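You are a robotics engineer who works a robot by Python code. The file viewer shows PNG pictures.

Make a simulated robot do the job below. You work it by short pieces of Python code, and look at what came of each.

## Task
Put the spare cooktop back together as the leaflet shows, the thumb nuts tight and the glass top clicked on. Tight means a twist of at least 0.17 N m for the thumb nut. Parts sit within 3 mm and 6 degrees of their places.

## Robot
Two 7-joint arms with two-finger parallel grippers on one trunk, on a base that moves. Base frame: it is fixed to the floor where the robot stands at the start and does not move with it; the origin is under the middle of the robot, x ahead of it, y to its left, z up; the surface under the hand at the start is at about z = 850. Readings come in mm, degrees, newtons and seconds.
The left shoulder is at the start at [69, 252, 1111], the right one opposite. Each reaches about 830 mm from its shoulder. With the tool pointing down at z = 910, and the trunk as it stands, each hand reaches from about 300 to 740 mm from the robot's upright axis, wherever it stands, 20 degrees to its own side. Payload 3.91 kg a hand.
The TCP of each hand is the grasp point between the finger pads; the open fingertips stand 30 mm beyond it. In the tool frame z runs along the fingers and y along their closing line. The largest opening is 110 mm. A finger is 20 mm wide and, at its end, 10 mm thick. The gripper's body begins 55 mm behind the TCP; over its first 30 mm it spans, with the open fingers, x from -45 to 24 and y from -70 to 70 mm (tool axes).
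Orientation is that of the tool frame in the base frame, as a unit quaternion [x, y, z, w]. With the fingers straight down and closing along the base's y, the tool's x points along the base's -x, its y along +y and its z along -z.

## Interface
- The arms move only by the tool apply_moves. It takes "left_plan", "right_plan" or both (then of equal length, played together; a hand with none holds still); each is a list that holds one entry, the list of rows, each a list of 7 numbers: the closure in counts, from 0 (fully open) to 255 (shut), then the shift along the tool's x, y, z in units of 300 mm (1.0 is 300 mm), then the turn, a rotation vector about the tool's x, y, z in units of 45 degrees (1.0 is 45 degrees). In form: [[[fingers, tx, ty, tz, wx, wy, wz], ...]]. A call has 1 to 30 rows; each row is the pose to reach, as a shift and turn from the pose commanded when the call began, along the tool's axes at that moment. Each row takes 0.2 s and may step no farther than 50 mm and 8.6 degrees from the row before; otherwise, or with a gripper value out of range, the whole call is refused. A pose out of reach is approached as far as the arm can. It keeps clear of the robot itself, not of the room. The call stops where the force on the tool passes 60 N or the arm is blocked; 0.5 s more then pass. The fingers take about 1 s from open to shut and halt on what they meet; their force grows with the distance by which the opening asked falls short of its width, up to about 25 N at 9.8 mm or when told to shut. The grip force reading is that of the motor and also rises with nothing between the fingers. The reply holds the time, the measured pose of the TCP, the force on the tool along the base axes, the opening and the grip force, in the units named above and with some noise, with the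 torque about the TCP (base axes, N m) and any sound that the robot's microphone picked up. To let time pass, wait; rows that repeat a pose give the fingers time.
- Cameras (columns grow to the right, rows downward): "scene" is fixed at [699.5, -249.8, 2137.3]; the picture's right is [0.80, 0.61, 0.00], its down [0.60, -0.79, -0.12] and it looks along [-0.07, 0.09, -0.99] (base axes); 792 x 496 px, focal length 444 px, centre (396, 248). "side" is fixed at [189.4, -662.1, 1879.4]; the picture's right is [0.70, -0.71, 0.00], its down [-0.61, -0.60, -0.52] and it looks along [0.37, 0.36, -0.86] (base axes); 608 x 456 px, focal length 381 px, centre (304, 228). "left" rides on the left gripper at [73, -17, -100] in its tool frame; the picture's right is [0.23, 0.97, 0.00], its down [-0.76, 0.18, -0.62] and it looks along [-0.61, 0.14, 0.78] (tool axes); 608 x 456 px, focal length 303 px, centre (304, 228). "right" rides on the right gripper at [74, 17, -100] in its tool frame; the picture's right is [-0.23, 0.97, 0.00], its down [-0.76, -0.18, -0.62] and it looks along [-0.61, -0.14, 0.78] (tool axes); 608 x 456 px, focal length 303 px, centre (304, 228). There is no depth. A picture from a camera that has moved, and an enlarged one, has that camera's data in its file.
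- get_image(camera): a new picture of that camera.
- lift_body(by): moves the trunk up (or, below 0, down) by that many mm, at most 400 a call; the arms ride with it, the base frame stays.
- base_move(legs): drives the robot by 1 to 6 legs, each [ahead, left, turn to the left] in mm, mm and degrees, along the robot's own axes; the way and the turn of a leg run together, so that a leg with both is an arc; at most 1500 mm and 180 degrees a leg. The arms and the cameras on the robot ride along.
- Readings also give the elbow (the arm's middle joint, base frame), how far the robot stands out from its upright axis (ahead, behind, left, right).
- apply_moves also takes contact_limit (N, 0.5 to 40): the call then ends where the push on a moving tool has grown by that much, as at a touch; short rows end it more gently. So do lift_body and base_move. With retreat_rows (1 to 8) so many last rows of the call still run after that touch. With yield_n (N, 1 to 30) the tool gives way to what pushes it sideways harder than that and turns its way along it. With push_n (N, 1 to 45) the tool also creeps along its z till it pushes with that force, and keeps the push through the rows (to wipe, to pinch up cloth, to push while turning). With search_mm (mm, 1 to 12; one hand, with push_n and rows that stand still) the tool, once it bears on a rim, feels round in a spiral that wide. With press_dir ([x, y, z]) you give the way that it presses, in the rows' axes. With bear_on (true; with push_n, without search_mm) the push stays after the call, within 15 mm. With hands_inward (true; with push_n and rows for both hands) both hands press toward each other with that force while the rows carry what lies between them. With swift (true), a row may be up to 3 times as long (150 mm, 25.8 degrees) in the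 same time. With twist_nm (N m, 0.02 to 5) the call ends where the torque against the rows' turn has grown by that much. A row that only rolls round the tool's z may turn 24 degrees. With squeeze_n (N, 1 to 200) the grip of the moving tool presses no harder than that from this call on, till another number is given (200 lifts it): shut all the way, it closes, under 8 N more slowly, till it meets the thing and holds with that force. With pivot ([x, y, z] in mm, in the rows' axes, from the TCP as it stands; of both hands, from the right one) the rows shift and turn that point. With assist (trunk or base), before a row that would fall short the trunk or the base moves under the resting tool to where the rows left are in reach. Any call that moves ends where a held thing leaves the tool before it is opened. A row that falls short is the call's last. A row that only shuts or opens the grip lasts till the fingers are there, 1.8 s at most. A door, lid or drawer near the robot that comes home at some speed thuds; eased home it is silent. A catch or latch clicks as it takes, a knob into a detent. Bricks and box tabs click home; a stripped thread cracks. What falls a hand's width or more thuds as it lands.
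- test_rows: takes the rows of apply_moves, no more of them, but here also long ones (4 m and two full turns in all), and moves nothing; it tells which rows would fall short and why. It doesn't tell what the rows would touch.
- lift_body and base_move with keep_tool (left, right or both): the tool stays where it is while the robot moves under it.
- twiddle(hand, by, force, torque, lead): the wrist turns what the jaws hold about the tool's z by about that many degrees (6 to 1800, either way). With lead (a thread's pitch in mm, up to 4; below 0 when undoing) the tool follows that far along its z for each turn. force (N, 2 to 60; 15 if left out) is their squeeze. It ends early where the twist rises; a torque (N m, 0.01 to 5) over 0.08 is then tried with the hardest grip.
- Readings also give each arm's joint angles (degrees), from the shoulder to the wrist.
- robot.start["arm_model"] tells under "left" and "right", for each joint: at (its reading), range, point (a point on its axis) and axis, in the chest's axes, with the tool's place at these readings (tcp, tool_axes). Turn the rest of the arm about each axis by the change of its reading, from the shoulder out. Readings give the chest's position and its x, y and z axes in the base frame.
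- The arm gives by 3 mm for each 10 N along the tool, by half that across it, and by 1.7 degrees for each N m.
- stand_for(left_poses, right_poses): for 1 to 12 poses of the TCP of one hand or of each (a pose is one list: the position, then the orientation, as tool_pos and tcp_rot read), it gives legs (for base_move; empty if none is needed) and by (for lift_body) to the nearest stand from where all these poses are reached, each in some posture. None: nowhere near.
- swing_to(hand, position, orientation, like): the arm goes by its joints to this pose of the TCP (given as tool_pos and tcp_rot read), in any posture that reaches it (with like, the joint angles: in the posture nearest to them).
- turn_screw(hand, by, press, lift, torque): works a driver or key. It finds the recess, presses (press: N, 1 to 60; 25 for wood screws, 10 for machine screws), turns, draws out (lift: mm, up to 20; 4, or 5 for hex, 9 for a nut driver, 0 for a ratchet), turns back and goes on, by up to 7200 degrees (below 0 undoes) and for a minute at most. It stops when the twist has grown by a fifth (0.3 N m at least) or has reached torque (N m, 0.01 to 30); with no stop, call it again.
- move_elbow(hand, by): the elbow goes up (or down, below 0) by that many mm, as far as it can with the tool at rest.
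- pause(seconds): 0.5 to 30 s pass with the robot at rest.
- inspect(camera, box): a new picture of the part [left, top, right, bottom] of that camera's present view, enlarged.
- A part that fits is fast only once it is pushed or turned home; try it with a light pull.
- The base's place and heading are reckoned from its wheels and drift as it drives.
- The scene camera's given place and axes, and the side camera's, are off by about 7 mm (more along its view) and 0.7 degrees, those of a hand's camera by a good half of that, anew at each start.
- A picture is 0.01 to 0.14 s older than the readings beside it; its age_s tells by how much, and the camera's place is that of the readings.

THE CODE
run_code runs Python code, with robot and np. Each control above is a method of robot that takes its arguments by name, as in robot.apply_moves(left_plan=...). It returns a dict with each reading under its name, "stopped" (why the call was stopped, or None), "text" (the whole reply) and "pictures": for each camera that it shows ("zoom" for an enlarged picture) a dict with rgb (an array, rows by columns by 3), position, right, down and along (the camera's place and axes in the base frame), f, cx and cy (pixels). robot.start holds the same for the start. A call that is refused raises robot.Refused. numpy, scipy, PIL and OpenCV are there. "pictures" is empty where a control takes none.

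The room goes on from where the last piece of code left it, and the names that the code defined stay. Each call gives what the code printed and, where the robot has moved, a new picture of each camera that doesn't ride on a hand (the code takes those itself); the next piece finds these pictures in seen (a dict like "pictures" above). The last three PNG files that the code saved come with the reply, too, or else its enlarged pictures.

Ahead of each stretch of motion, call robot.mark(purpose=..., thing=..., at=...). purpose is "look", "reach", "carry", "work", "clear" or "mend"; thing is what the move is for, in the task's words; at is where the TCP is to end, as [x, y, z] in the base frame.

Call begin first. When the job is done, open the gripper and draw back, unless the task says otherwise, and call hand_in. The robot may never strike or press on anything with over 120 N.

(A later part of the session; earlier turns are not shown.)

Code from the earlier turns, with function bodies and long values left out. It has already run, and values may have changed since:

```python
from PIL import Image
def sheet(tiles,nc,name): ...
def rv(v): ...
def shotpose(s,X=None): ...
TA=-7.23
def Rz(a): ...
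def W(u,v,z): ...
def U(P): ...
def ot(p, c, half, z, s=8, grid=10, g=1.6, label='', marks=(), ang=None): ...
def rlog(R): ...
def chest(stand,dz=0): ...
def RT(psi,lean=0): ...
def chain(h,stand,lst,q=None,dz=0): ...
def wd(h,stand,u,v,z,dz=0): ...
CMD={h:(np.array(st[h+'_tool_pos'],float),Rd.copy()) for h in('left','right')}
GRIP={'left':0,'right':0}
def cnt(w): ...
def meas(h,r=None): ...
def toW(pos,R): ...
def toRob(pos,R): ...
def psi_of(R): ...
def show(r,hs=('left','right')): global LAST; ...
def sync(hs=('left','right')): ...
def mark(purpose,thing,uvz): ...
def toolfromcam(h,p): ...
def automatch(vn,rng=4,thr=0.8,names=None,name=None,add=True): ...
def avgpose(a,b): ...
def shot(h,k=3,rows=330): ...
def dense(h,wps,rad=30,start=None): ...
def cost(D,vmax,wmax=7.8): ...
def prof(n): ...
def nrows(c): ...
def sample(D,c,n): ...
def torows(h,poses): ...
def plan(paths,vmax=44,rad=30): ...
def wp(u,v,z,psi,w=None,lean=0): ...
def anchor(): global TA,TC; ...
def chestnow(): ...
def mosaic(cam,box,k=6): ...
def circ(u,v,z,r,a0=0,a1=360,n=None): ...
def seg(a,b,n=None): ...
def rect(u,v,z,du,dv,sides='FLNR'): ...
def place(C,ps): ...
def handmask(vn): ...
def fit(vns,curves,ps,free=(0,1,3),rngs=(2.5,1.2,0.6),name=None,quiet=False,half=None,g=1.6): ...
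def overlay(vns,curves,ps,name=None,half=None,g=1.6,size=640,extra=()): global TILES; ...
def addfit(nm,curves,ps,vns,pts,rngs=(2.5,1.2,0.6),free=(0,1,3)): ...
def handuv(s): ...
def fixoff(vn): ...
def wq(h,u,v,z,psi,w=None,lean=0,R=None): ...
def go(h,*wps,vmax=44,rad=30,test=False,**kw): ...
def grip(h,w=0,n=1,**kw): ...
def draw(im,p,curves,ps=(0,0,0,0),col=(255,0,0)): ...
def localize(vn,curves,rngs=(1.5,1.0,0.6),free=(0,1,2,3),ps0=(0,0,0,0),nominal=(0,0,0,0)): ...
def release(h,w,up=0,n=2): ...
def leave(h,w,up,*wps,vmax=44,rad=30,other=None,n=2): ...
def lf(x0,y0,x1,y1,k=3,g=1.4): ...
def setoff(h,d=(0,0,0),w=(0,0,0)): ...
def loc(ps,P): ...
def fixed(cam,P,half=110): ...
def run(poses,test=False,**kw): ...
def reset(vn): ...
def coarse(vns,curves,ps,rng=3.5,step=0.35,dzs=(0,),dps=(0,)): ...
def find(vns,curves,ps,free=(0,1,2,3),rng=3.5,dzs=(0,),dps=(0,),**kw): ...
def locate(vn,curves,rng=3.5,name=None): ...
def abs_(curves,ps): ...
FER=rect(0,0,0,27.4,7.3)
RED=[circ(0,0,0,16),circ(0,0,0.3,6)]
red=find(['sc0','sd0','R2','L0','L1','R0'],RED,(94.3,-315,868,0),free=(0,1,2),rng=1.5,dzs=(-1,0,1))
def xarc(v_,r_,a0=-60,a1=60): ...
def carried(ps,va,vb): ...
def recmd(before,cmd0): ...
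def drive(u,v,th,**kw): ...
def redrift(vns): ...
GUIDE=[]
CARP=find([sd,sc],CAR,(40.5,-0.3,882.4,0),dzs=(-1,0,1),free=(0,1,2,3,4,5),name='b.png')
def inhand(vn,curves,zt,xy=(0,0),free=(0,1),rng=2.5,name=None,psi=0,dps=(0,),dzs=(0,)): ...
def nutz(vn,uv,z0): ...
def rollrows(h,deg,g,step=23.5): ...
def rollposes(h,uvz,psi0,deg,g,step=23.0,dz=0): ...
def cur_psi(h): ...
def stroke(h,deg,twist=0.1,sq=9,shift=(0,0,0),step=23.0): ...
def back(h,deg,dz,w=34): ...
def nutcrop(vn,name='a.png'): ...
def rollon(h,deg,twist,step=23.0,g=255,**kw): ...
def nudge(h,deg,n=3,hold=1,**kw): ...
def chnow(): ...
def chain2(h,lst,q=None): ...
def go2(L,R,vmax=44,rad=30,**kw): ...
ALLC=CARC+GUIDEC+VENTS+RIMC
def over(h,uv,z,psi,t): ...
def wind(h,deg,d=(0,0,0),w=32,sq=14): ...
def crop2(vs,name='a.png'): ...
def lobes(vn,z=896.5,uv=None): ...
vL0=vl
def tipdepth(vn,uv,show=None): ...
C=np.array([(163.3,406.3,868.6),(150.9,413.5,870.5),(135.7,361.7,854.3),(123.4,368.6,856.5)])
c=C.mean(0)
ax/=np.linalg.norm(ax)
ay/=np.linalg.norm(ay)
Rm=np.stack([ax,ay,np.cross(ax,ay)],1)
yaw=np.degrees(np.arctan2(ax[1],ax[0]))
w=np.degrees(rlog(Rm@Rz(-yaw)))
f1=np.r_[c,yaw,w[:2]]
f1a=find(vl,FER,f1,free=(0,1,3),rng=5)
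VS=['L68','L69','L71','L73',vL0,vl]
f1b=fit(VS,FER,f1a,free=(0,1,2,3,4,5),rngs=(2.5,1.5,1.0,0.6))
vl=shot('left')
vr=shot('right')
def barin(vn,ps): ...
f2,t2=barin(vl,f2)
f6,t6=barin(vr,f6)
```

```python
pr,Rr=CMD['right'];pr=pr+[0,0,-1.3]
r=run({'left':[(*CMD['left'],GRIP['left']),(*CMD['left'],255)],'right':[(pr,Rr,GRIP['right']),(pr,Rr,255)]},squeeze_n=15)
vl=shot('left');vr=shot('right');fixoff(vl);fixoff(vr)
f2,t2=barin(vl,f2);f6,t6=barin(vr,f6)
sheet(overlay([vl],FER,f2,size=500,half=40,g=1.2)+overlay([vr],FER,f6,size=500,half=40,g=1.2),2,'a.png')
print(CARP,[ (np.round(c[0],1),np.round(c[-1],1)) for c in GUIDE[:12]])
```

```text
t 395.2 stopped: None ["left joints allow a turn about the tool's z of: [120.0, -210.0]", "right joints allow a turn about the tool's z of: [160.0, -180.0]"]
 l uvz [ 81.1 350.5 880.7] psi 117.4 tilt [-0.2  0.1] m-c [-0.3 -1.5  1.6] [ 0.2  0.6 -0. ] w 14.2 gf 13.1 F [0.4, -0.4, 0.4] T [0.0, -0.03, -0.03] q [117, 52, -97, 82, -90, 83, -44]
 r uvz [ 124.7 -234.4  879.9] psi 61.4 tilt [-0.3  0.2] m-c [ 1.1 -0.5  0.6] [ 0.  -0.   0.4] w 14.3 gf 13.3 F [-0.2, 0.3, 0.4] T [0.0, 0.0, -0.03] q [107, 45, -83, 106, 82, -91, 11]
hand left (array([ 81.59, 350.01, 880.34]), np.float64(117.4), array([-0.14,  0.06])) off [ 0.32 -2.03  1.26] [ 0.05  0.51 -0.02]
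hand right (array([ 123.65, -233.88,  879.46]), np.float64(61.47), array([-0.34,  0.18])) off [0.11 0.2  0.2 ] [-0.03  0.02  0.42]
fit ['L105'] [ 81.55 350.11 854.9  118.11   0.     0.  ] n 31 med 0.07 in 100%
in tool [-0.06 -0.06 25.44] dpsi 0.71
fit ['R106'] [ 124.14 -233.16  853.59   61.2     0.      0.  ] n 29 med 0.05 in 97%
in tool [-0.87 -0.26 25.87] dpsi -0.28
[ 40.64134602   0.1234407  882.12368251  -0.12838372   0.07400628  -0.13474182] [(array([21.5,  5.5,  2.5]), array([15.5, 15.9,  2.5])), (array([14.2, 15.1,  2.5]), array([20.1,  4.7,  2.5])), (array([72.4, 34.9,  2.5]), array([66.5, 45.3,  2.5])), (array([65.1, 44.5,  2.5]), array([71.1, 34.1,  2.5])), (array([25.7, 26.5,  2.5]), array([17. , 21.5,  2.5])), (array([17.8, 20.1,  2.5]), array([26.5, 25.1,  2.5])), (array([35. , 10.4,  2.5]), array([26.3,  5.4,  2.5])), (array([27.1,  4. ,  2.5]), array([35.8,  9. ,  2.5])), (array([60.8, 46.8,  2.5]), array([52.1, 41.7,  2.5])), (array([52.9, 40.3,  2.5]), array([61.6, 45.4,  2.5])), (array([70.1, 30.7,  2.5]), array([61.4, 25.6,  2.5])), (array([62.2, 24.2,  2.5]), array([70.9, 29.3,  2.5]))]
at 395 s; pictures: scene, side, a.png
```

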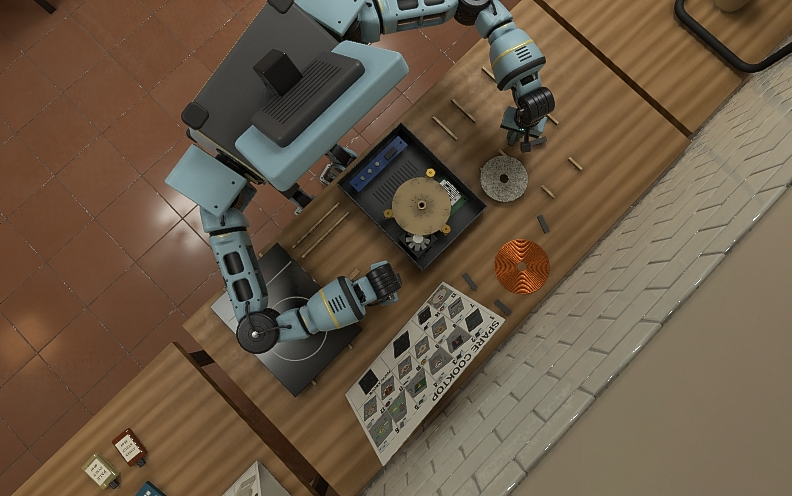

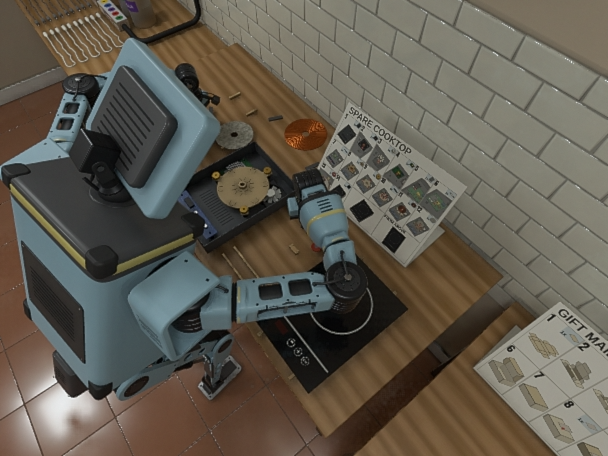

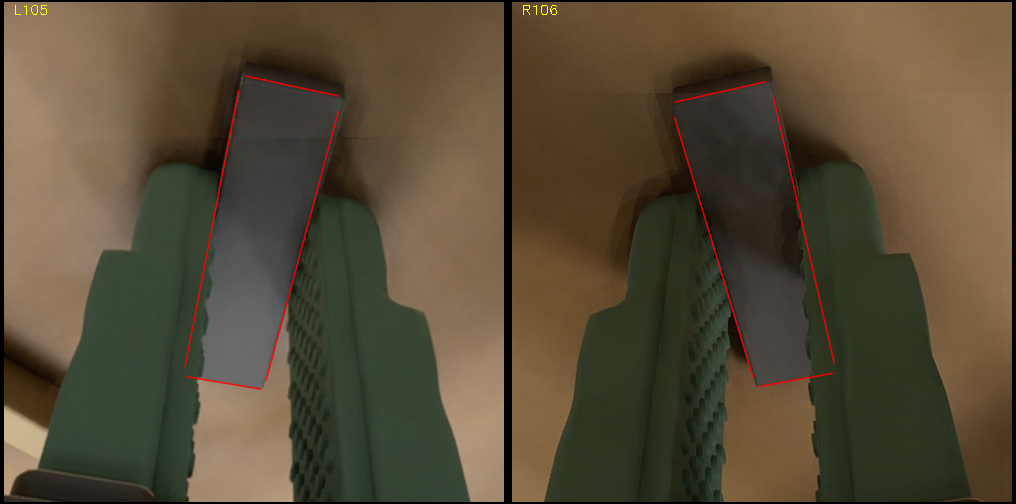

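```python
def pocket(al):
    a=np.radians(al+CARP[3]);return np.array([CARP[0]+50*np.cos(a),CARP[1]+50*np.sin(a)]),al+CARP[3]
PL,aL=pocket(150)
mark('carry','ferrite bar',(*PL,921))
setoff('left',(1.3,-1.0,0),(0,0.2,0.6));setoff('right',(0,0,0.5))
r=go2([(81,345,955,119),(5,60,962,147),(*PL,945,aL),(*PL,922,aL)],[(123,-232,950,59),(40,-225,960,35)])
vl=shot('left');locate(vl,ALLC,3.5,'a.png');Image.open('a.png').resize((1216,660)).save('a.png')
def barheld(vn,t0,free=(0,1,3)):
    p,R=shotpose(vn.lower());c=U(p+R@t0[:3]);ps=fit(vn,FER,np.r_[c,psi_of(R)+t0[3]],free=free,rngs=(1.2,0.6,0.45),quiet=True);t=(W(*ps[:3])-p)@R
    d=(ps[3]-psi_of(R)+90)%180-90;print('bar',ps[:4].round(2),'in tool',t.round(2),'dpsi %.2f'%d);return ps,np.r_[t,d]
t2=np.array([-0.15,0,25.8,0.2]);ps,t2=barheld(vl,t2);print(PL,aL)
overlay([vl],FER,ps,'b.png',half=42,g=1.2)
```

```text
t 398.1 stopped: None ["left joints allow a turn about the tool's z of: [210.0, -130.0]", "right joints allow a turn about the tool's z of: [120.0, -220.0]"]
 l uvz [ -4.2  25.3 923.6] psi 149.5 tilt [0. 0.] m-c [-0.4 -0.9  1.6] [0.  0.2 0.3] w 14.2 gf 13.5 F [0.5, 1.1, -0.8] T [0.02, -0.02, 0.03] q [123, 26, -96, 114, -88, 85, 45]
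 r uvz [  39.8 -225.7  961.2] psi 35.5 tilt [ 0.1 -0.1] m-c [-0.3 -0.6  1.7] [-0.1 -0.1  0.5] w 14.3 gf 13.0 F [-0.6, -0.5, -0.8] T [0.0, 0.01, -0.01] q [115, 47, -79, 124, 92, -98, 53]
fit ['L107'] [-0.92 -0.09  0.77 -0.37  0.    0.  ] n 682 med 0.14 in 94%
hand left (array([ -2.92,  24.99, 922.1 ]), np.float64(149.86), array([ 0.09, -0.03])) off [ 0.99 -1.23  0.1 ] [-0.03  0.11  0.59]
bar [ -3.08  25.19 896.3  150.5 ] in tool [-0.29 -0.08 25.8 ] dpsi 0.63
[-2.60379754 25.22040382] 149.87161627546973
at 398 s; pictures: scene, side, a.png, b.png
```

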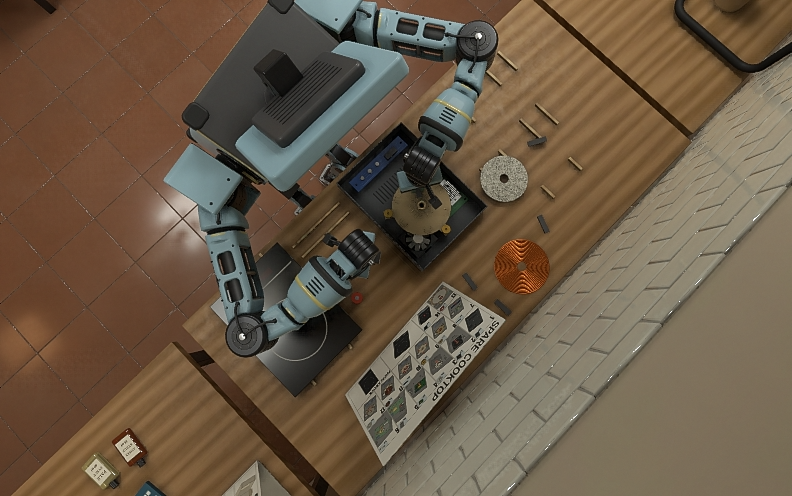

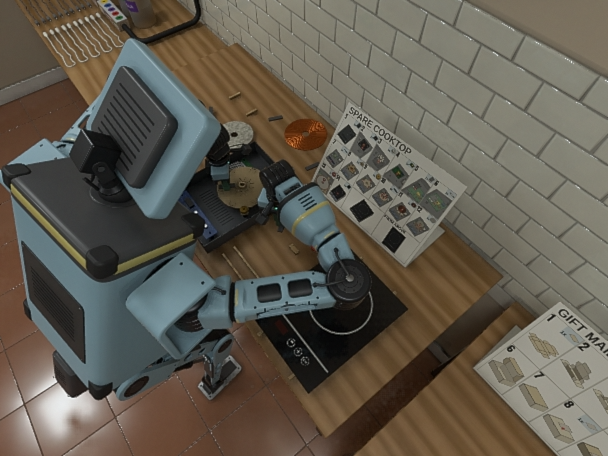

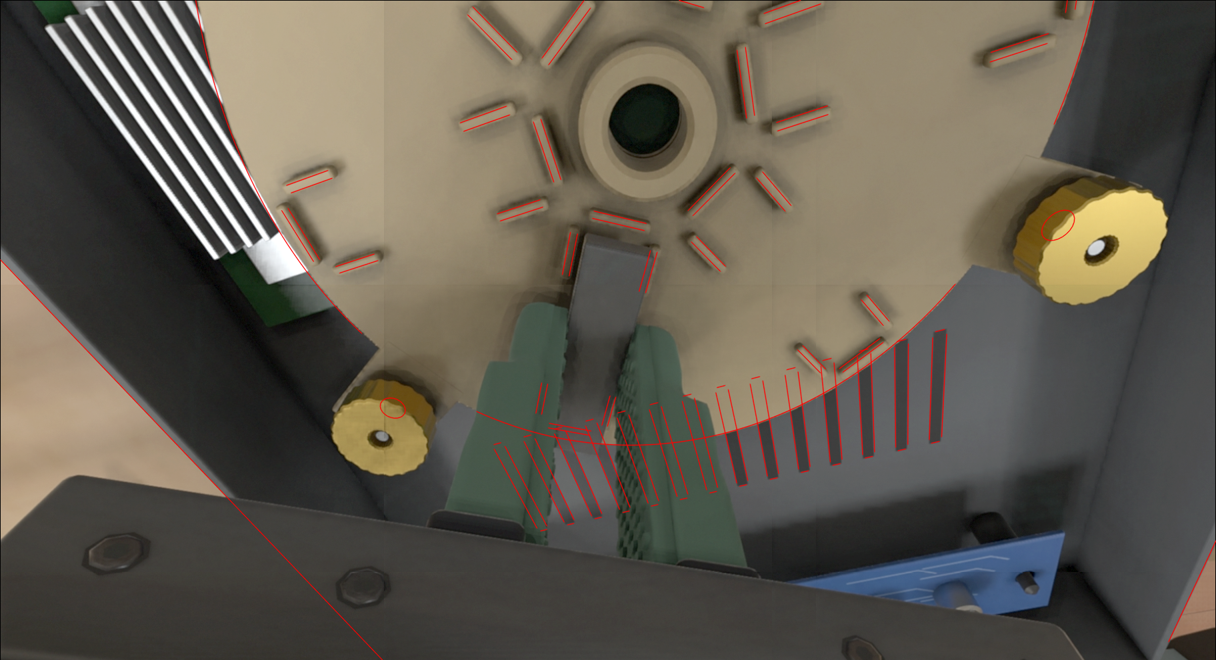

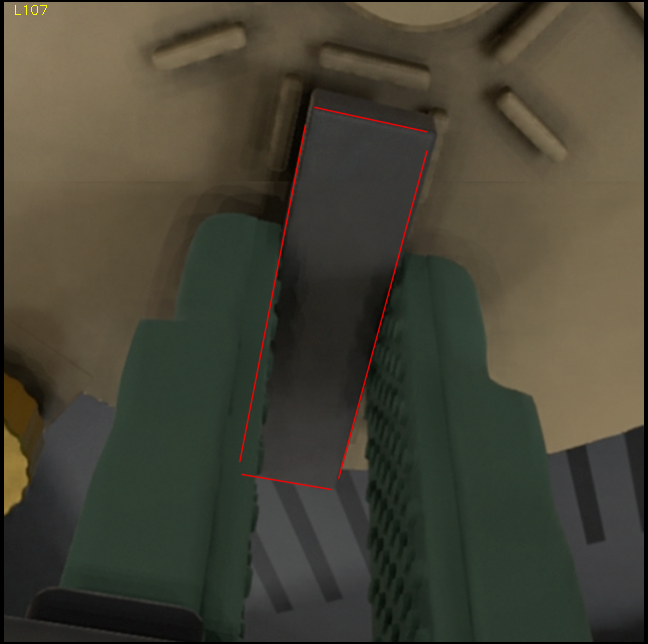

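```python
def setbar(h,P,al,t,z=None):
    psi=al-t[3];zt=886.9+t[2]
    mark('carry','ferrite bar',(*P,zt))
    r=go(h,over(h,P,zt+4.5,psi,t),over(h,P,zt-1.2,psi,t),vmax=4,rad=1,contact_limit=3)
    v=shot(h);locate(v,ALLC,3.5);ps,t=barheld(v,t);print('target',np.round(P,2),round(al,2));overlay([v],FER,ps,'a.png',half=42,g=1.2)
    return r,v,ps
r,vl,ps=setbar('left',PL,aL,t2)
```

```text
t 399.4 stopped: stopped in row 4 (left hand): the force on the tool changed by as much as was asked; the commanded pose now lies on the row's line, as far along as the tool got ["left joints allow a turn about the tool's z of: [210.0, -130.0]", "stopped in row 4 (left hand): the force on the tool changed by as much as was asked; the commanded pose now lies on the row's line, as far along as the tool got"]
 l uvz [ -2.3  23.8 917.7] psi 149.1 tilt [ 0.1 -0. ] m-c [ 0.8 -2.6  6.3] [-0.1  0.   0.4] w 14.2 gf 13.2 F [0.2, -0.8, 0.5] T [0.0, -0.03, 0.01] q [123, 26, -96, 113, -88, 84, 44]
fit ['L108'] [-0.48 -1.4  -0.2  -0.39  0.    0.  ] n 697 med 0.14 in 93%
hand left (array([ -1.38,  25.18, 916.68]), np.float64(149.34), array([ 0.13, -0.07])) off [ 2.1  -1.06 -0.99] [-0.09 -0.01  0.59]
bar [ -1.79  24.91 890.88 151.12] in tool [-0.29  0.45 25.8 ] dpsi 1.78
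target [-2.6  25.22] 149.87
at 399 s; pictures: scene, side, a.png
```

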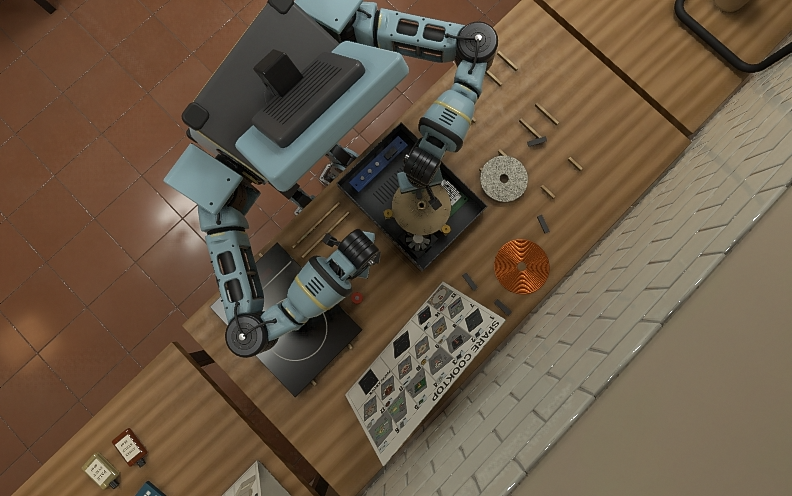

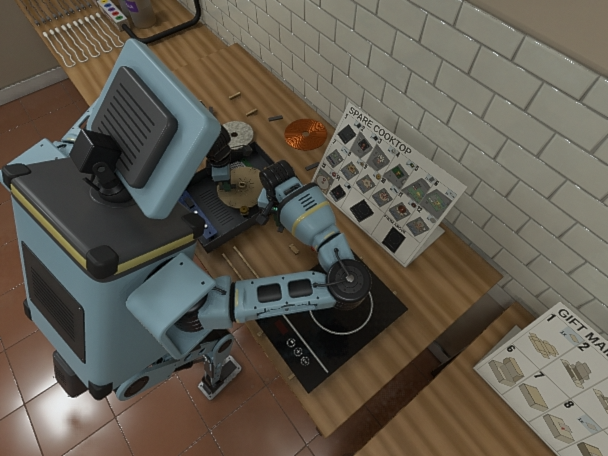

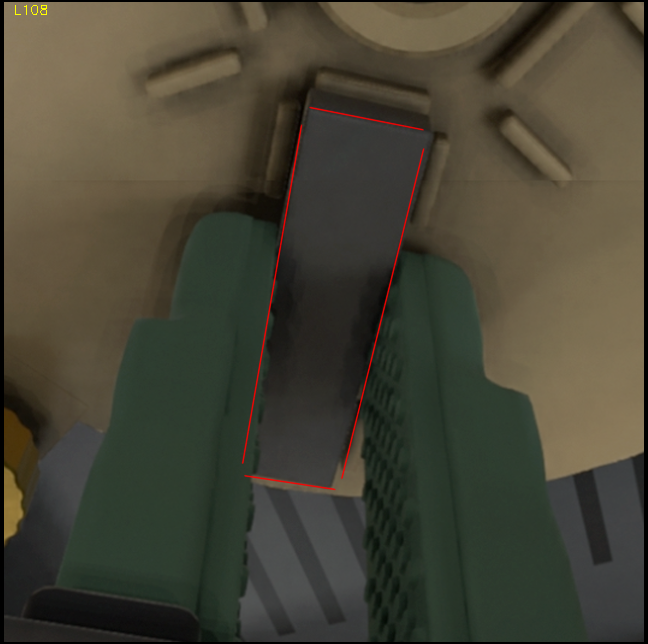

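```python
t2=np.array([-0.25,-0.05,25.8,0.4])
psi=aL-t2[3]
r=go('left',over('left',PL,916.9,psi,t2),over('left',PL,911.5,psi,t2),vmax=2.5,rad=0,contact_limit=3)
vl=shot('left');locate(vl,ALLC,3.5);ps,t=barheld(vl,t2);overlay([vl],FER,np.r_[PL,886.9,aL],'a.png',half=42,g=1.2)
```

```text
t 400.7 stopped: None ["left joints allow a turn about the tool's z of: [210.0, -130.0]"]
 l uvz [ -3.4  24.6 914.3] psi 149.1 tilt [-0.2  0.3] m-c [ 0.9 -1.7  1.8] [0.2 0.1 0.2] w 14.2 gf 13.0 F [0.7, 1.1, 3.2] T [-0.01, 0.0, 0.02] q [122, 26, -96, 113, -88, 84, 44]
fit ['L109'] [-1.04 -0.51 -0.33 -0.36  0.    0.  ] n 666 med 0.14 in 94%
hand left (array([ -2.23,  24.95, 913.54]), np.float64(149.37), array([-0.16,  0.3 ])) off [ 2.28 -1.16  1.05] [0.2  0.15 0.49]
bar [ -2.69  24.92 887.74 151.03] in tool [-0.24  0.34 25.8 ] dpsi 1.66
at 401 s; pictures: scene, side, a.png
```

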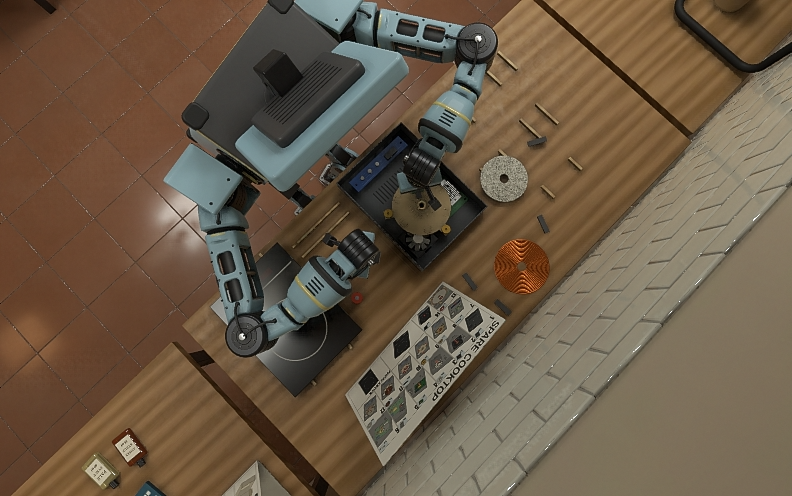

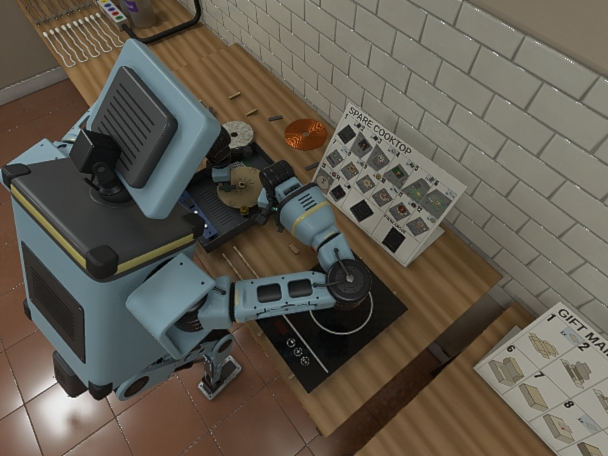

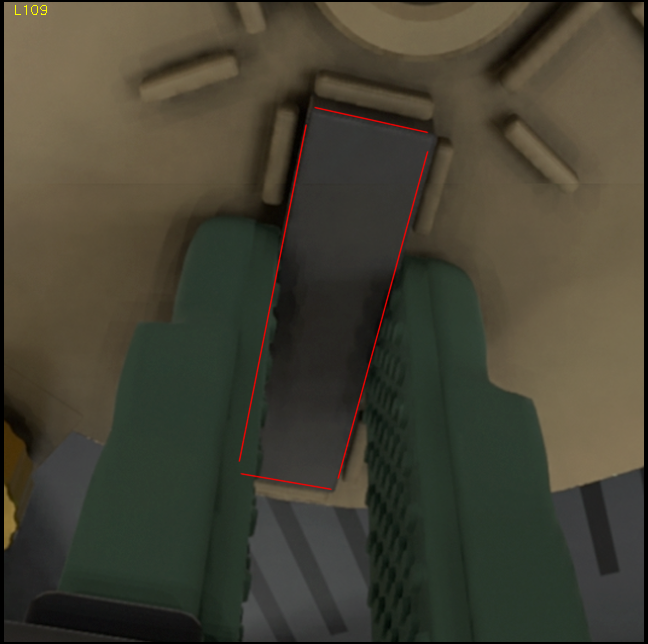

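```python
STK=rect(0,0,0,45,4,'LRN')
st=find(['L68','L69'],STK,(101.5,402.5,860,0),free=(0,1,2,3),rng=4,dzs=(-1,0,1))
sheet([ot(v,(105,395),(60,30),860,s=7,g=1.2,marks=abs_(STK,st)+abs_(FER,f1b)) for v in ('L68','L69','L100')],3,'a.png')
Rb=rv(Rz(TA)@np.radians([f1b[4],f1b[5],0]))@RT(f1b[3]);Rt=Rz(-TA)@Rb
print(Rt.round(3))
for s in (0,3,6,9):
  for w in (15,20,24):
    tcp=f1b[:3]+Rt@np.array([s,0,-26.3])
    P=np.array([tcp+Rt@np.array([x,sg*y,z]) for x in np.linspace(-10,10,21) for sg in(-1,1) for y in np.linspace(w/2,w/2+10,6) for z in (30,28,26)])
    d=np.linalg.norm(np.maximum(0,np.stack([np.abs(P[:,0]-st[0])-45,np.abs(P[:,1]-st[1])-4,P[:,2]-st[2]],1)),axis=1)
    print(s,w,'tcp',tcp.round(1),'low %.1f'%P[:,2].min(),'stick %.1f'%d.min())
```

```text
fit ['L68', 'L69'] [105.43 402.96 859.96  -0.25   0.     0.  ] n 185 med 0.08 in 99%
[[-0.506 -0.862 -0.015]
 [-0.824  0.478  0.303]
 [-0.254  0.166 -0.953]]
0 15 tcp [143.1 377.2 888.7] low 854.7 stick 4.0
0 20 tcp [143.1 377.2 888.7] low 854.3 stick 4.1
0 24 tcp [143.1 377.2 888.7] low 854.0 stick 4.1
3 15 tcp [141.6 374.7 888. ] low 853.9 stick 4.1
3 20 tcp [141.6 374.7 888. ] low 853.5 stick 4.1
3 24 tcp [141.6 374.7 888. ] low 853.2 stick 4.1
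6 15 tcp [140.  372.3 887.2] low 853.2 stick 4.2
6 20 tcp [140.  372.3 887.2] low 852.8 stick 4.2
6 24 tcp [140.  372.3 887.2] low 852.4 stick 4.2
9 15 tcp [138.5 369.8 886.4] low 852.4 stick 4.8
9 20 tcp [138.5 369.8 886.4] low 852.0 stick 4.4
9 24 tcp [138.5 369.8 886.4] low 851.7 stick 4.3
at 401 s; pictures: a.png
```

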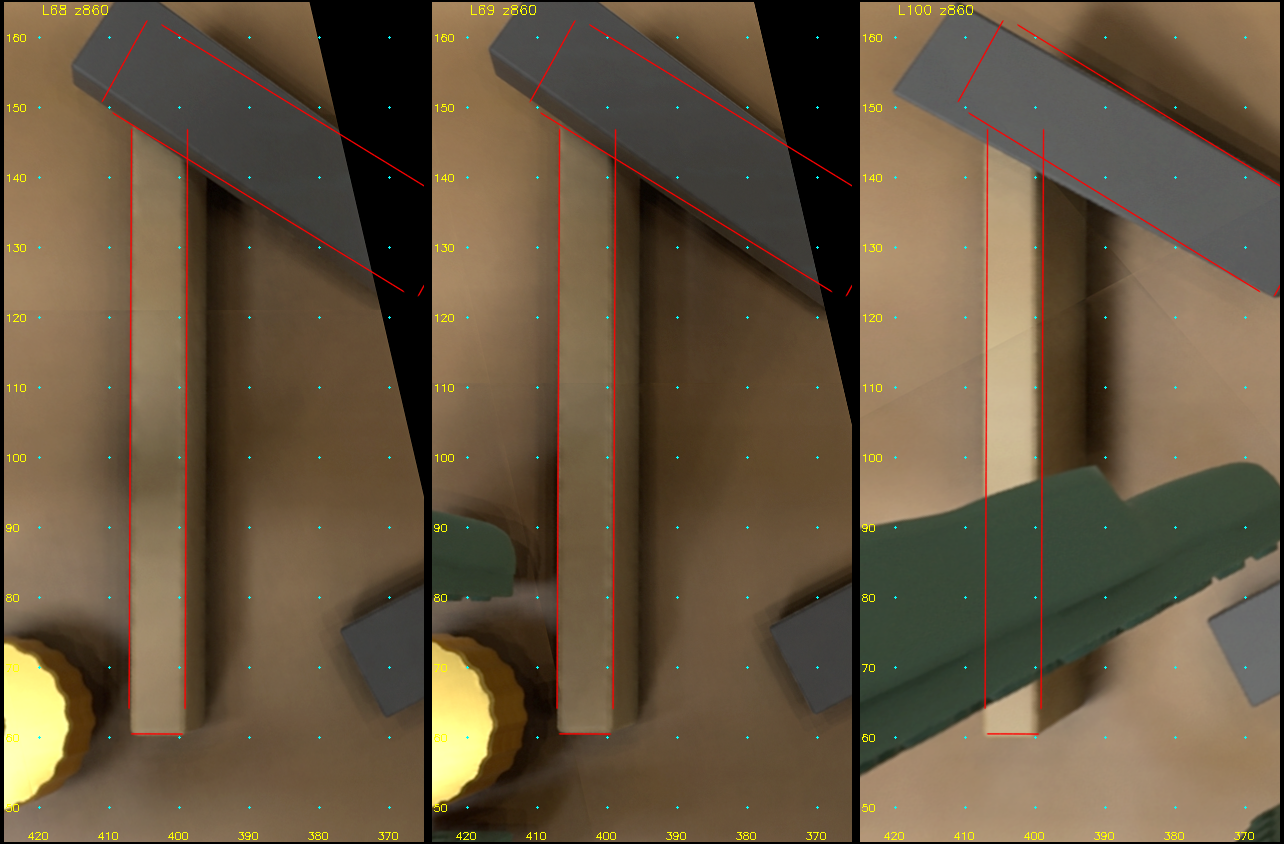

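```python
def leave2(h,w,up,paths,vmax=44,rad=30,n=1):
    pre=release(h,w,up,n);keep=(CMD[h],GRIP[h]);CMD[h]=pre[-1][:2];GRIP[h]=pre[-1][2]
    P=plan(paths,vmax,rad);CMD[h],GRIP[h]=keep
    for k in P: P[k]=(pre if k==h else [(*CMD[k],GRIP[k])]*len(pre))+P[k]
    return run(P)
def f1pose(f,back,s=3,zt=26.6):
    Rb=rv(Rz(TA)@np.radians([f[4],f[5],0]))@RT(f[3]);return f[:3]+Rz(-TA)@Rb@np.array([s,0,-zt-back]),Rb
PR,aR=pocket(210);aR-=180
mark('reach','ferrite bar',f1pose(f1b,22)[0])
setoff('left',(0.2,-1.5,0.8),(0,0.3,0));setoff('right',(0.8,0.3,0.8),(0,-0.2,0.6))
p1,R1=f1pose(f1b,22);p2,_=f1pose(f1b,70)
r=leave2('left',23,0.6,{'left':[wq('left',PL[0],PL[1]+6,962,147),wq('left',*p2,0,24,R=R1),wq('left',*p1,0,24,R=R1)],
   'right':[wq('right',5,-60,960,31),wq('right',*PR,945,aR),wq('right',*PR,922,aR)]})
vl=shot('left');fixoff(vl);f1c=find(vl,FER,f1b,free=(0,1,3),rng=4);f1c=fit(vl,FER,f1c,free=(0,1,2,3),rngs=(0.6,0.45));f1d=fit(vl,FER,f1c,free=(0,1,2,3,4,5),rngs=(0.6,0.45))
vr=shot('right');locate(vr,ALLC,3.5,'b.png');Image.open('b.png').resize((1216,660)).save('b.png')
t6=np.array([-0.6,-0.25,26.0,-0.2]);ps,t6=barheld(vr,t6);print(PR,aR)
sheet(overlay([vl],FER,f1c,size=600,half=45,g=1.2)+overlay([vr],FER,ps,size=600,half=42,g=1.2),2,'a.png')
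```

```text
t 404.8 stopped: None ["left joints allow a turn about the tool's z of: [70.0, -280.0]", "right joints allow a turn about the tool's z of: [100.0, -240.0]"]
 l uvz [142.  367.9 908.6] psi 61.2 tilt [-0.8 17.4] m-c [ 0.1 -1.7  0.2] [0.1 0.2 0.2] w 23.2 gf 0.1 F [-0.2, 0.2, 0.2] T [0.01, 0.02, -0.03] q [123, 39, -103, 68, -100, 88, -102]
 r uvz [ -4.4 -25.6 922.9] psi 29.7 tilt [ 0.2 -0.2] m-c [-0.9 -0.4  1.7] [-0.2 -0.4  0.4] w 14.3 gf 13.4 F [-0.5, -0.7, -0.5] T [0.0, 0.02, 0.0] q [114, 11, -85, 105, 86, -95, 75]
hand left (array([142.65, 367.64, 908.09]), np.float64(61.2), array([-0.86, 17.36])) off [ 0.95 -1.86 -0.32] [0.02 0.22 0.2 ]
fit ['L110'] [142.35 383.71 863.66  59.67  17.62   0.89] n 57 med 0.07 in 84%
fit ['L110'] [141.69 380.91 865.98  59.95  17.62   0.89] n 67 med 0.08 in 99%
fit ['L110'] [141.55 379.91 867.23  60.14  16.19   1.34] n 67 med 0.08 in 100%
fit ['R111'] [-1.64 -1.2   1.1  -0.47  0.    0.  ] n 868 med 0.10 in 95%
hand right (array([ -3.69, -24.7 , 921.59]), np.float64(30.17), array([ 0.12, -0.21])) off [-0.18  0.38  0.39] [-0.21 -0.32  0.9 ]
bar [ -2.73 -24.32 895.59  29.51] in tool [-1.03 -0.04 26.  ] dpsi -0.66
[ -2.71583339 -24.77947066] 29.871616275469734
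at 405 s; pictures: scene, side, b.png, a.png
```

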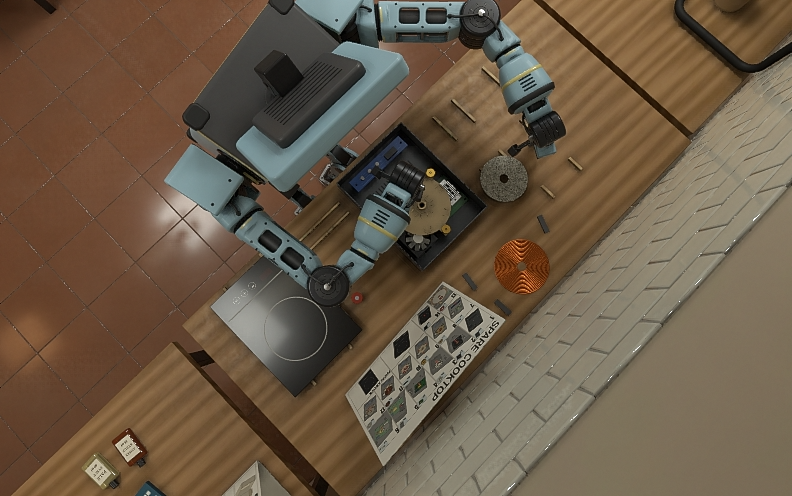

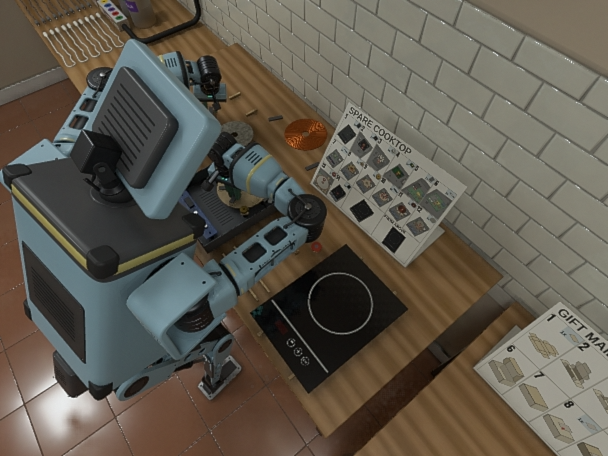

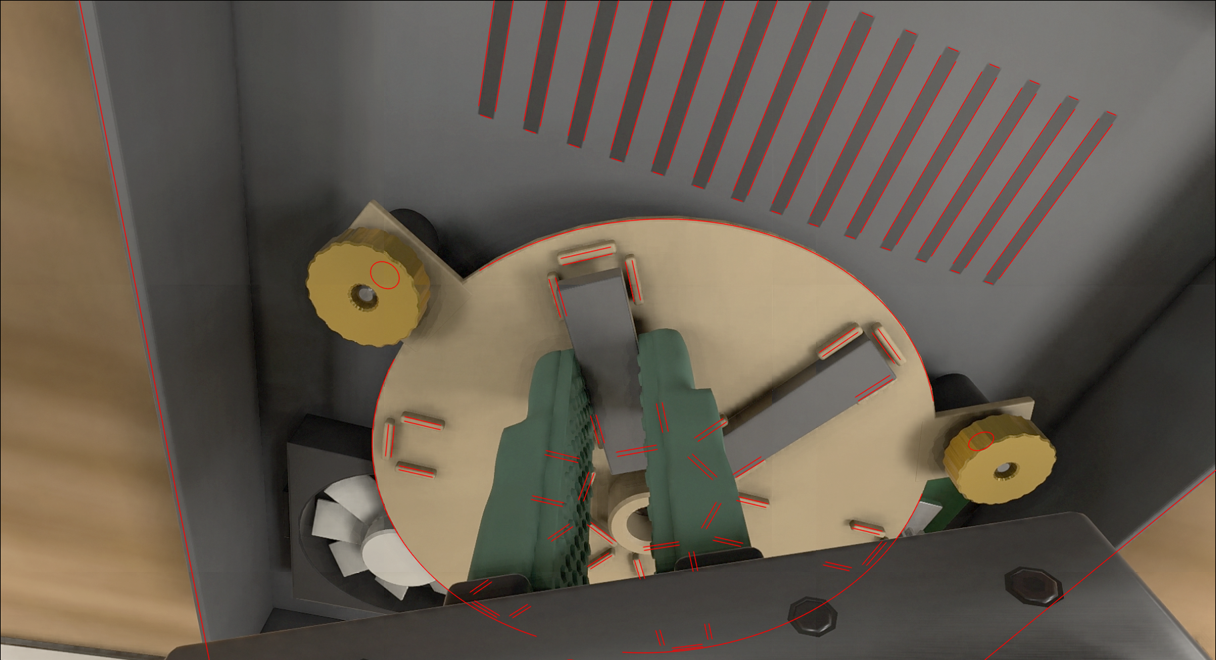

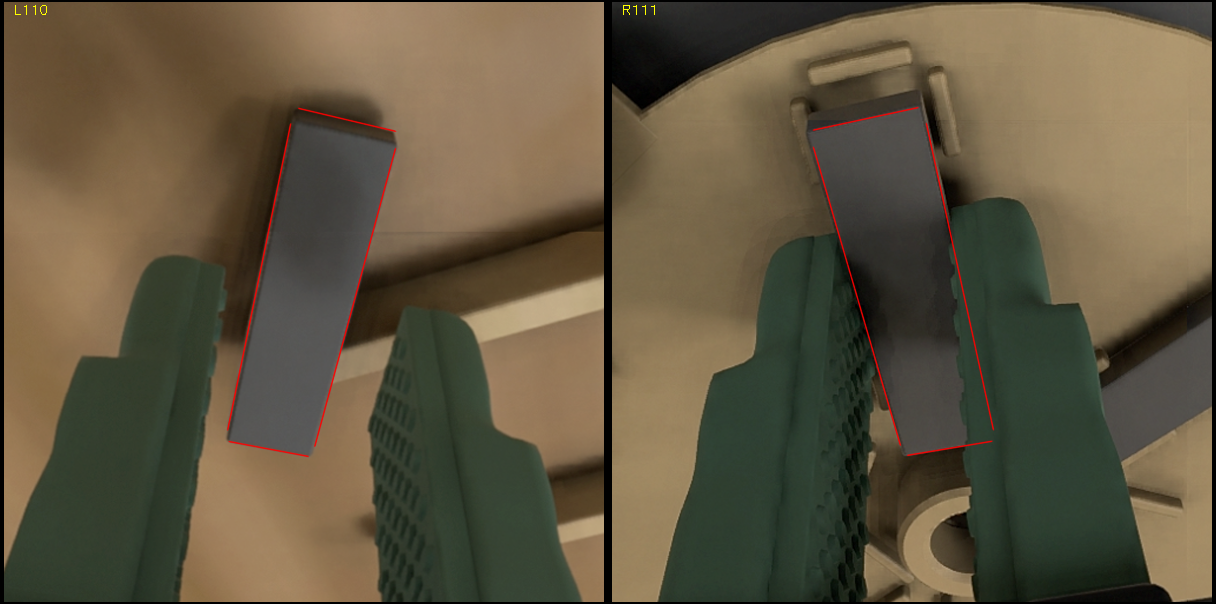

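```python
f1c=fit(vl,FER,(142.7,386.3,862.5,59.6,17.5,0.3),free=(0,1,3),rngs=(1.0,0.6,0.45));f1c=fit(vl,FER,f1c,free=(0,1,2,3),rngs=(0.6,0.45));f1d=fit(vl,FER,f1c,free=(0,1,2,3,4,5),rngs=(0.6,0.45))
f1e=fit([vl,'L100','L90'],FER,f1c,free=(0,1,2,3,4,5),rngs=(1.0,0.6,0.45))
sheet(overlay([vl,'L100'],FER,f1c,size=600,half=40,g=1.2),2,'a.png')
```

```text
fit ['L110'] [142.56 385.32 862.5   59.43  17.5    0.3 ] n 65 med 0.08 in 98%
fit ['L110'] [142.64 385.9  861.88  59.52  17.5    0.3 ] n 66 med 0.05 in 94%
fit ['L110'] [142.66 386.23 861.52  59.45  17.3   -0.69] n 67 med 0.03 in 99%
fit ['L110', 'L100', 'L90'] [142.66 385.77 862.27  59.26  17.17  -1.38] n 170 med 0.10 in 92%
at 405 s; pictures: a.png
```

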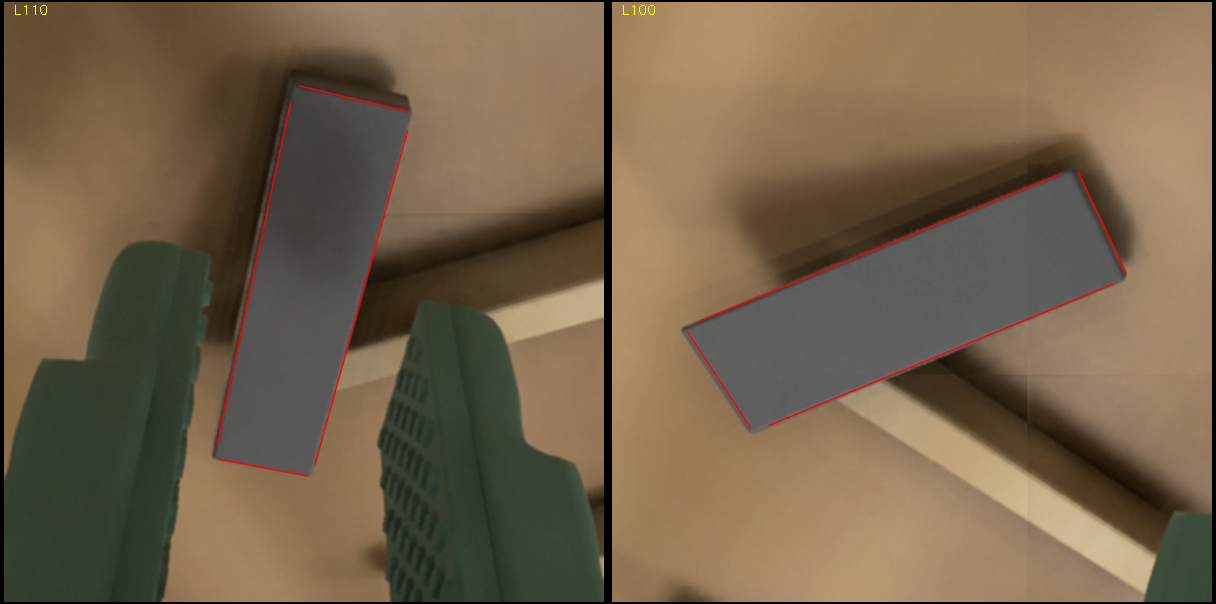

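```python
f1=np.array([142.65,385.8,862.1,59.5,17.3,-0.4]);p1,R1=f1pose(f1,0,3,26.6)
t6=np.array([-0.95,-0.15,26.0,-0.4]);psi=aR-t6[3]
mark('carry','ferrite bar',(*PR,913.5))
P=plan({'right':[wq('right',*over('right',PR,918.5,psi,t6)),wq('right',*over('right',PR,912.6,psi,t6))],'left':[wq('left',*p1,0,R=R1)]},vmax=5,rad=1)
r=run(P,contact_limit=3)
vl=shot('left');fixoff(vl)
f1c=fit(vl,FER,f1,free=(0,1,3),rngs=(1.2,0.6,0.45));f1c=fit(vl,FER,f1c,free=(0,1,2,3),rngs=(0.6,0.45));p,R=shotpose(vl.lower());print('in tool',((W(*f1c[:3])-p)@R).round(2))
vr=shot('right');locate(vr,ALLC,3.5);ps,t=barheld(vr,t6);print(PR,aR)
sheet(overlay([vl],FER,f1c,size=600,half=45,g=1.2)+overlay([vr],FER,np.r_[PR,887.1,aR],size=600,half=42,g=1.2),2,'a.png')
```

```text
t 406.6 stopped: stopped in row 7 (right hand): the force on the tool changed by as much as was asked; the commanded pose now lies on the row's line, as far along as the tool got ["left joints allow a turn about the tool's z of: [70.0, -280.0]", "right joints allow a turn about the tool's z of: [100.0, -240.0]", "stopped in row 7 (right hand): the force on the tool changed by as much as was asked; the commanded pose now lies on the row's line, as far along as the tool got"]
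 r uvz [ -5.  -25.5 914.3] psi 29.7 tilt [ 0.1 -0.1] m-c [-1.6  0.3  2.1] [-0.3 -0.4  0.3] w 14.3 gf 13.5 F [-0.5, -0.6, 0.9] T [-0.01, 0.0, -0.02] q [113, 12, -86, 105, 85, -95, 75]
 l uvz [140.6 375.1 891.1] psi 60.7 tilt [ 0.1 17.1] m-c [ 0.3 -2.2  4.1] [0.2 0.5 0.3] w 23.2 gf 0.0 F [-0.1, 0.4, -0.5] T [-0.01, 0.0, 0.0] q [121, 40, -103, 69, -101, 86, -102]
hand left (array([140.64, 374.49, 890.85]), np.float64(60.62), array([ 0.06, 17.14])) off [ 0.3  -1.23 -0.48] [0.06 0.34 0.09]
fit ['L112'] [142.38 385.59 862.1   59.27  17.3   -0.4 ] n 45 med 0.12 in 98%
fit ['L112'] [142.14 383.1  865.09  59.74  17.3   -0.4 ] n 63 med 0.10 in 100%
in tool [-1.19 -1.01 27.17]
fit ['R113'] [-1.27 -0.25 -0.12 -0.47  0.    0.  ] n 853 med 0.10 in 97%
hand right (array([ -4.22, -24.99, 914.29]), np.float64(30.2), array([ 0.12, -0.13])) off [-0.78  0.51 -0.01] [-0.34 -0.44  0.83]
bar [ -3.17 -24.84 888.29  29.64] in tool [-0.96 -0.31 26.  ] dpsi -0.56
[ -2.71583339 -24.77947066] 29.871616275469734
at 407 s; pictures: scene, side, a.png
```

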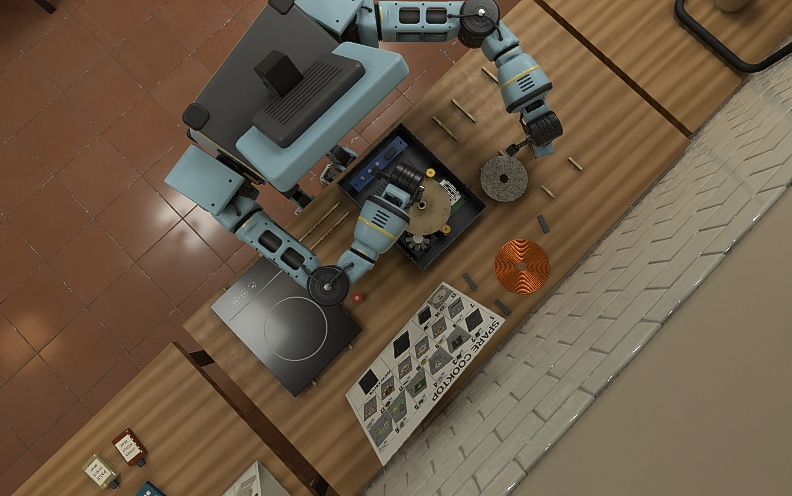

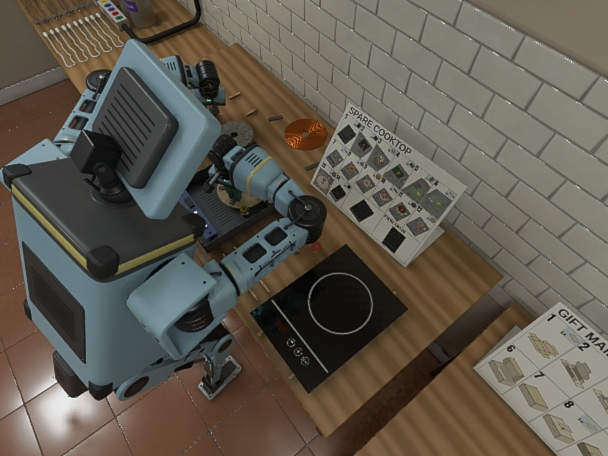

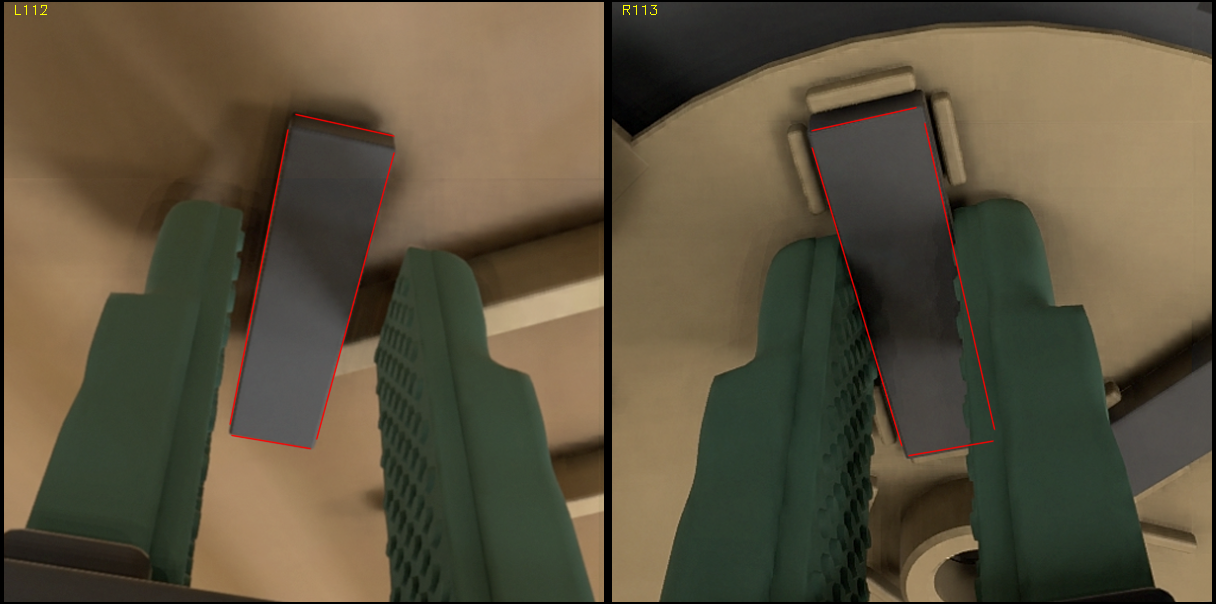

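```python
FERB=FER+[seg((-27.4,-7.3,-4.8),(-27.4,7.3,-4.8),7)]
f1c=find(vl,FERB,f1,free=(0,1,2,3),rng=2.1,dzs=(-1,0,1));p,R=shotpose(vl.lower());print('in tool',((W(*f1c[:3])-p)@R).round(2))
overlay([vl],FERB,f1c,'a.png',size=600,half=45,g=1.2)
```

```text
fit ['L112'] [143.04 386.36 862.8   59.26  17.3   -0.4 ] n 58 med 0.09 in 91%
in tool [-3.73 -0.54 30.33]
at 407 s; pictures: a.png
```

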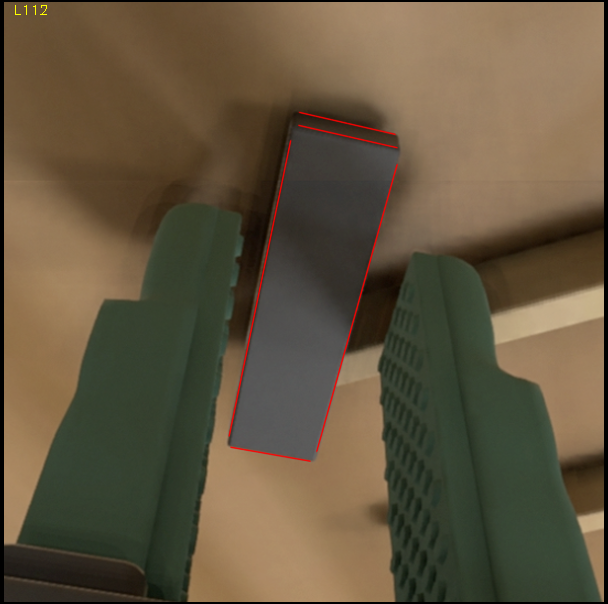

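```python
mark('reach','ferrite bar',p1)
p,R=CMD['left'];pn=p+R@np.array([-0.6,-0.5,3.9]);pm=(p+pn)/2
pr,Rr=CMD['right']
r=run({'left':[(pm,R,GRIP['left']),(pn,R,GRIP['left']),(pn,R,255)],'right':[(pr,Rr,GRIP['right']),(pr,Rr,GRIP['right']),(pr,Rr,cnt(23))]},squeeze_n=15)
vl=shot('left');fixoff(vl)
f1c=fit(vl,FERB,f1c,free=(0,1,2,3),rngs=(1.0,0.6,0.45));p,R=shotpose(vl.lower());t1=np.r_[(W(*f1c[:3])-p)@R,0];print('in tool',t1.round(2))
vr=shot('right');locate(vr,ALLC,3.5);ps=fit(vr,FER,np.r_[PR,887.3,aR],free=(0,1,2,3),rngs=(0.8,0.5,0.45))
sheet(overlay([vl],FERB,f1c,size=600,half=45,g=1.2)+overlay([vr],FER,ps,size=600,half=42,g=1.2),2,'a.png')
print(RED[0][:2],red)
```

```text
t 408.1 stopped: None ["left joints allow a turn about the tool's z of: [70.0, -280.0]", "right joints allow a turn about the tool's z of: [100.0, -240.0]"]
 l uvz [139.4 374.7 887.2] psi 60.7 tilt [ 0.1 17.3] m-c [-2.  -2.2 -0.5] [0.3 0.2 0.2] w 14.0 gf 13.3 F [0.2, 0.3, -0.5] T [0.0, 0.01, -0.03] q [121, 40, -103, 68, -101, 85, -102]
 r uvz [ -4.9 -25.4 914.3] psi 29.7 tilt [-0.1  0.1] m-c [-1.5  0.3  0. ] [-0.2 -0.2  0.3] w 23.2 gf 0.0 F [0.5, 0.9, -1.1] T [0.0, 0.0, -0.02] q [113, 12, -86, 105, 85, -94, 75]
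hand left (array([140.66, 374.86, 887.13]), np.float64(60.67), array([ 0.12, 17.22])) off [-0.45 -2.27 -0.57] [0.14 0.28 0.12]
fit ['L114'] [142.75 386.73 862.24  59.47  17.3   -0.4 ] n 36 med 0.04 in 97%
in tool [-4.35  0.2  27.31  0.  ]
fit ['R115'] [-0.81  0.1   0.28 -0.48  0.    0.  ] n 866 med 0.09 in 98%
hand right (array([ -4.06, -25.11, 914.31]), np.float64(30.18), array([-0.17,  0.06])) off [-0.63  0.39  0.01] [-0.15 -0.15  0.81]
fit ['R115'] [ -3.33 -24.68 888.49  30.01   0.     0.  ] n 67 med 0.06 in 99%
[[16.          0.          0.        ]
 [15.85723981  2.13259129  0.        ]] [  94.54294591 -315.15680998  868.09604676    0.            0.            0.        ]
at 408 s; pictures: scene, side, a.png
```

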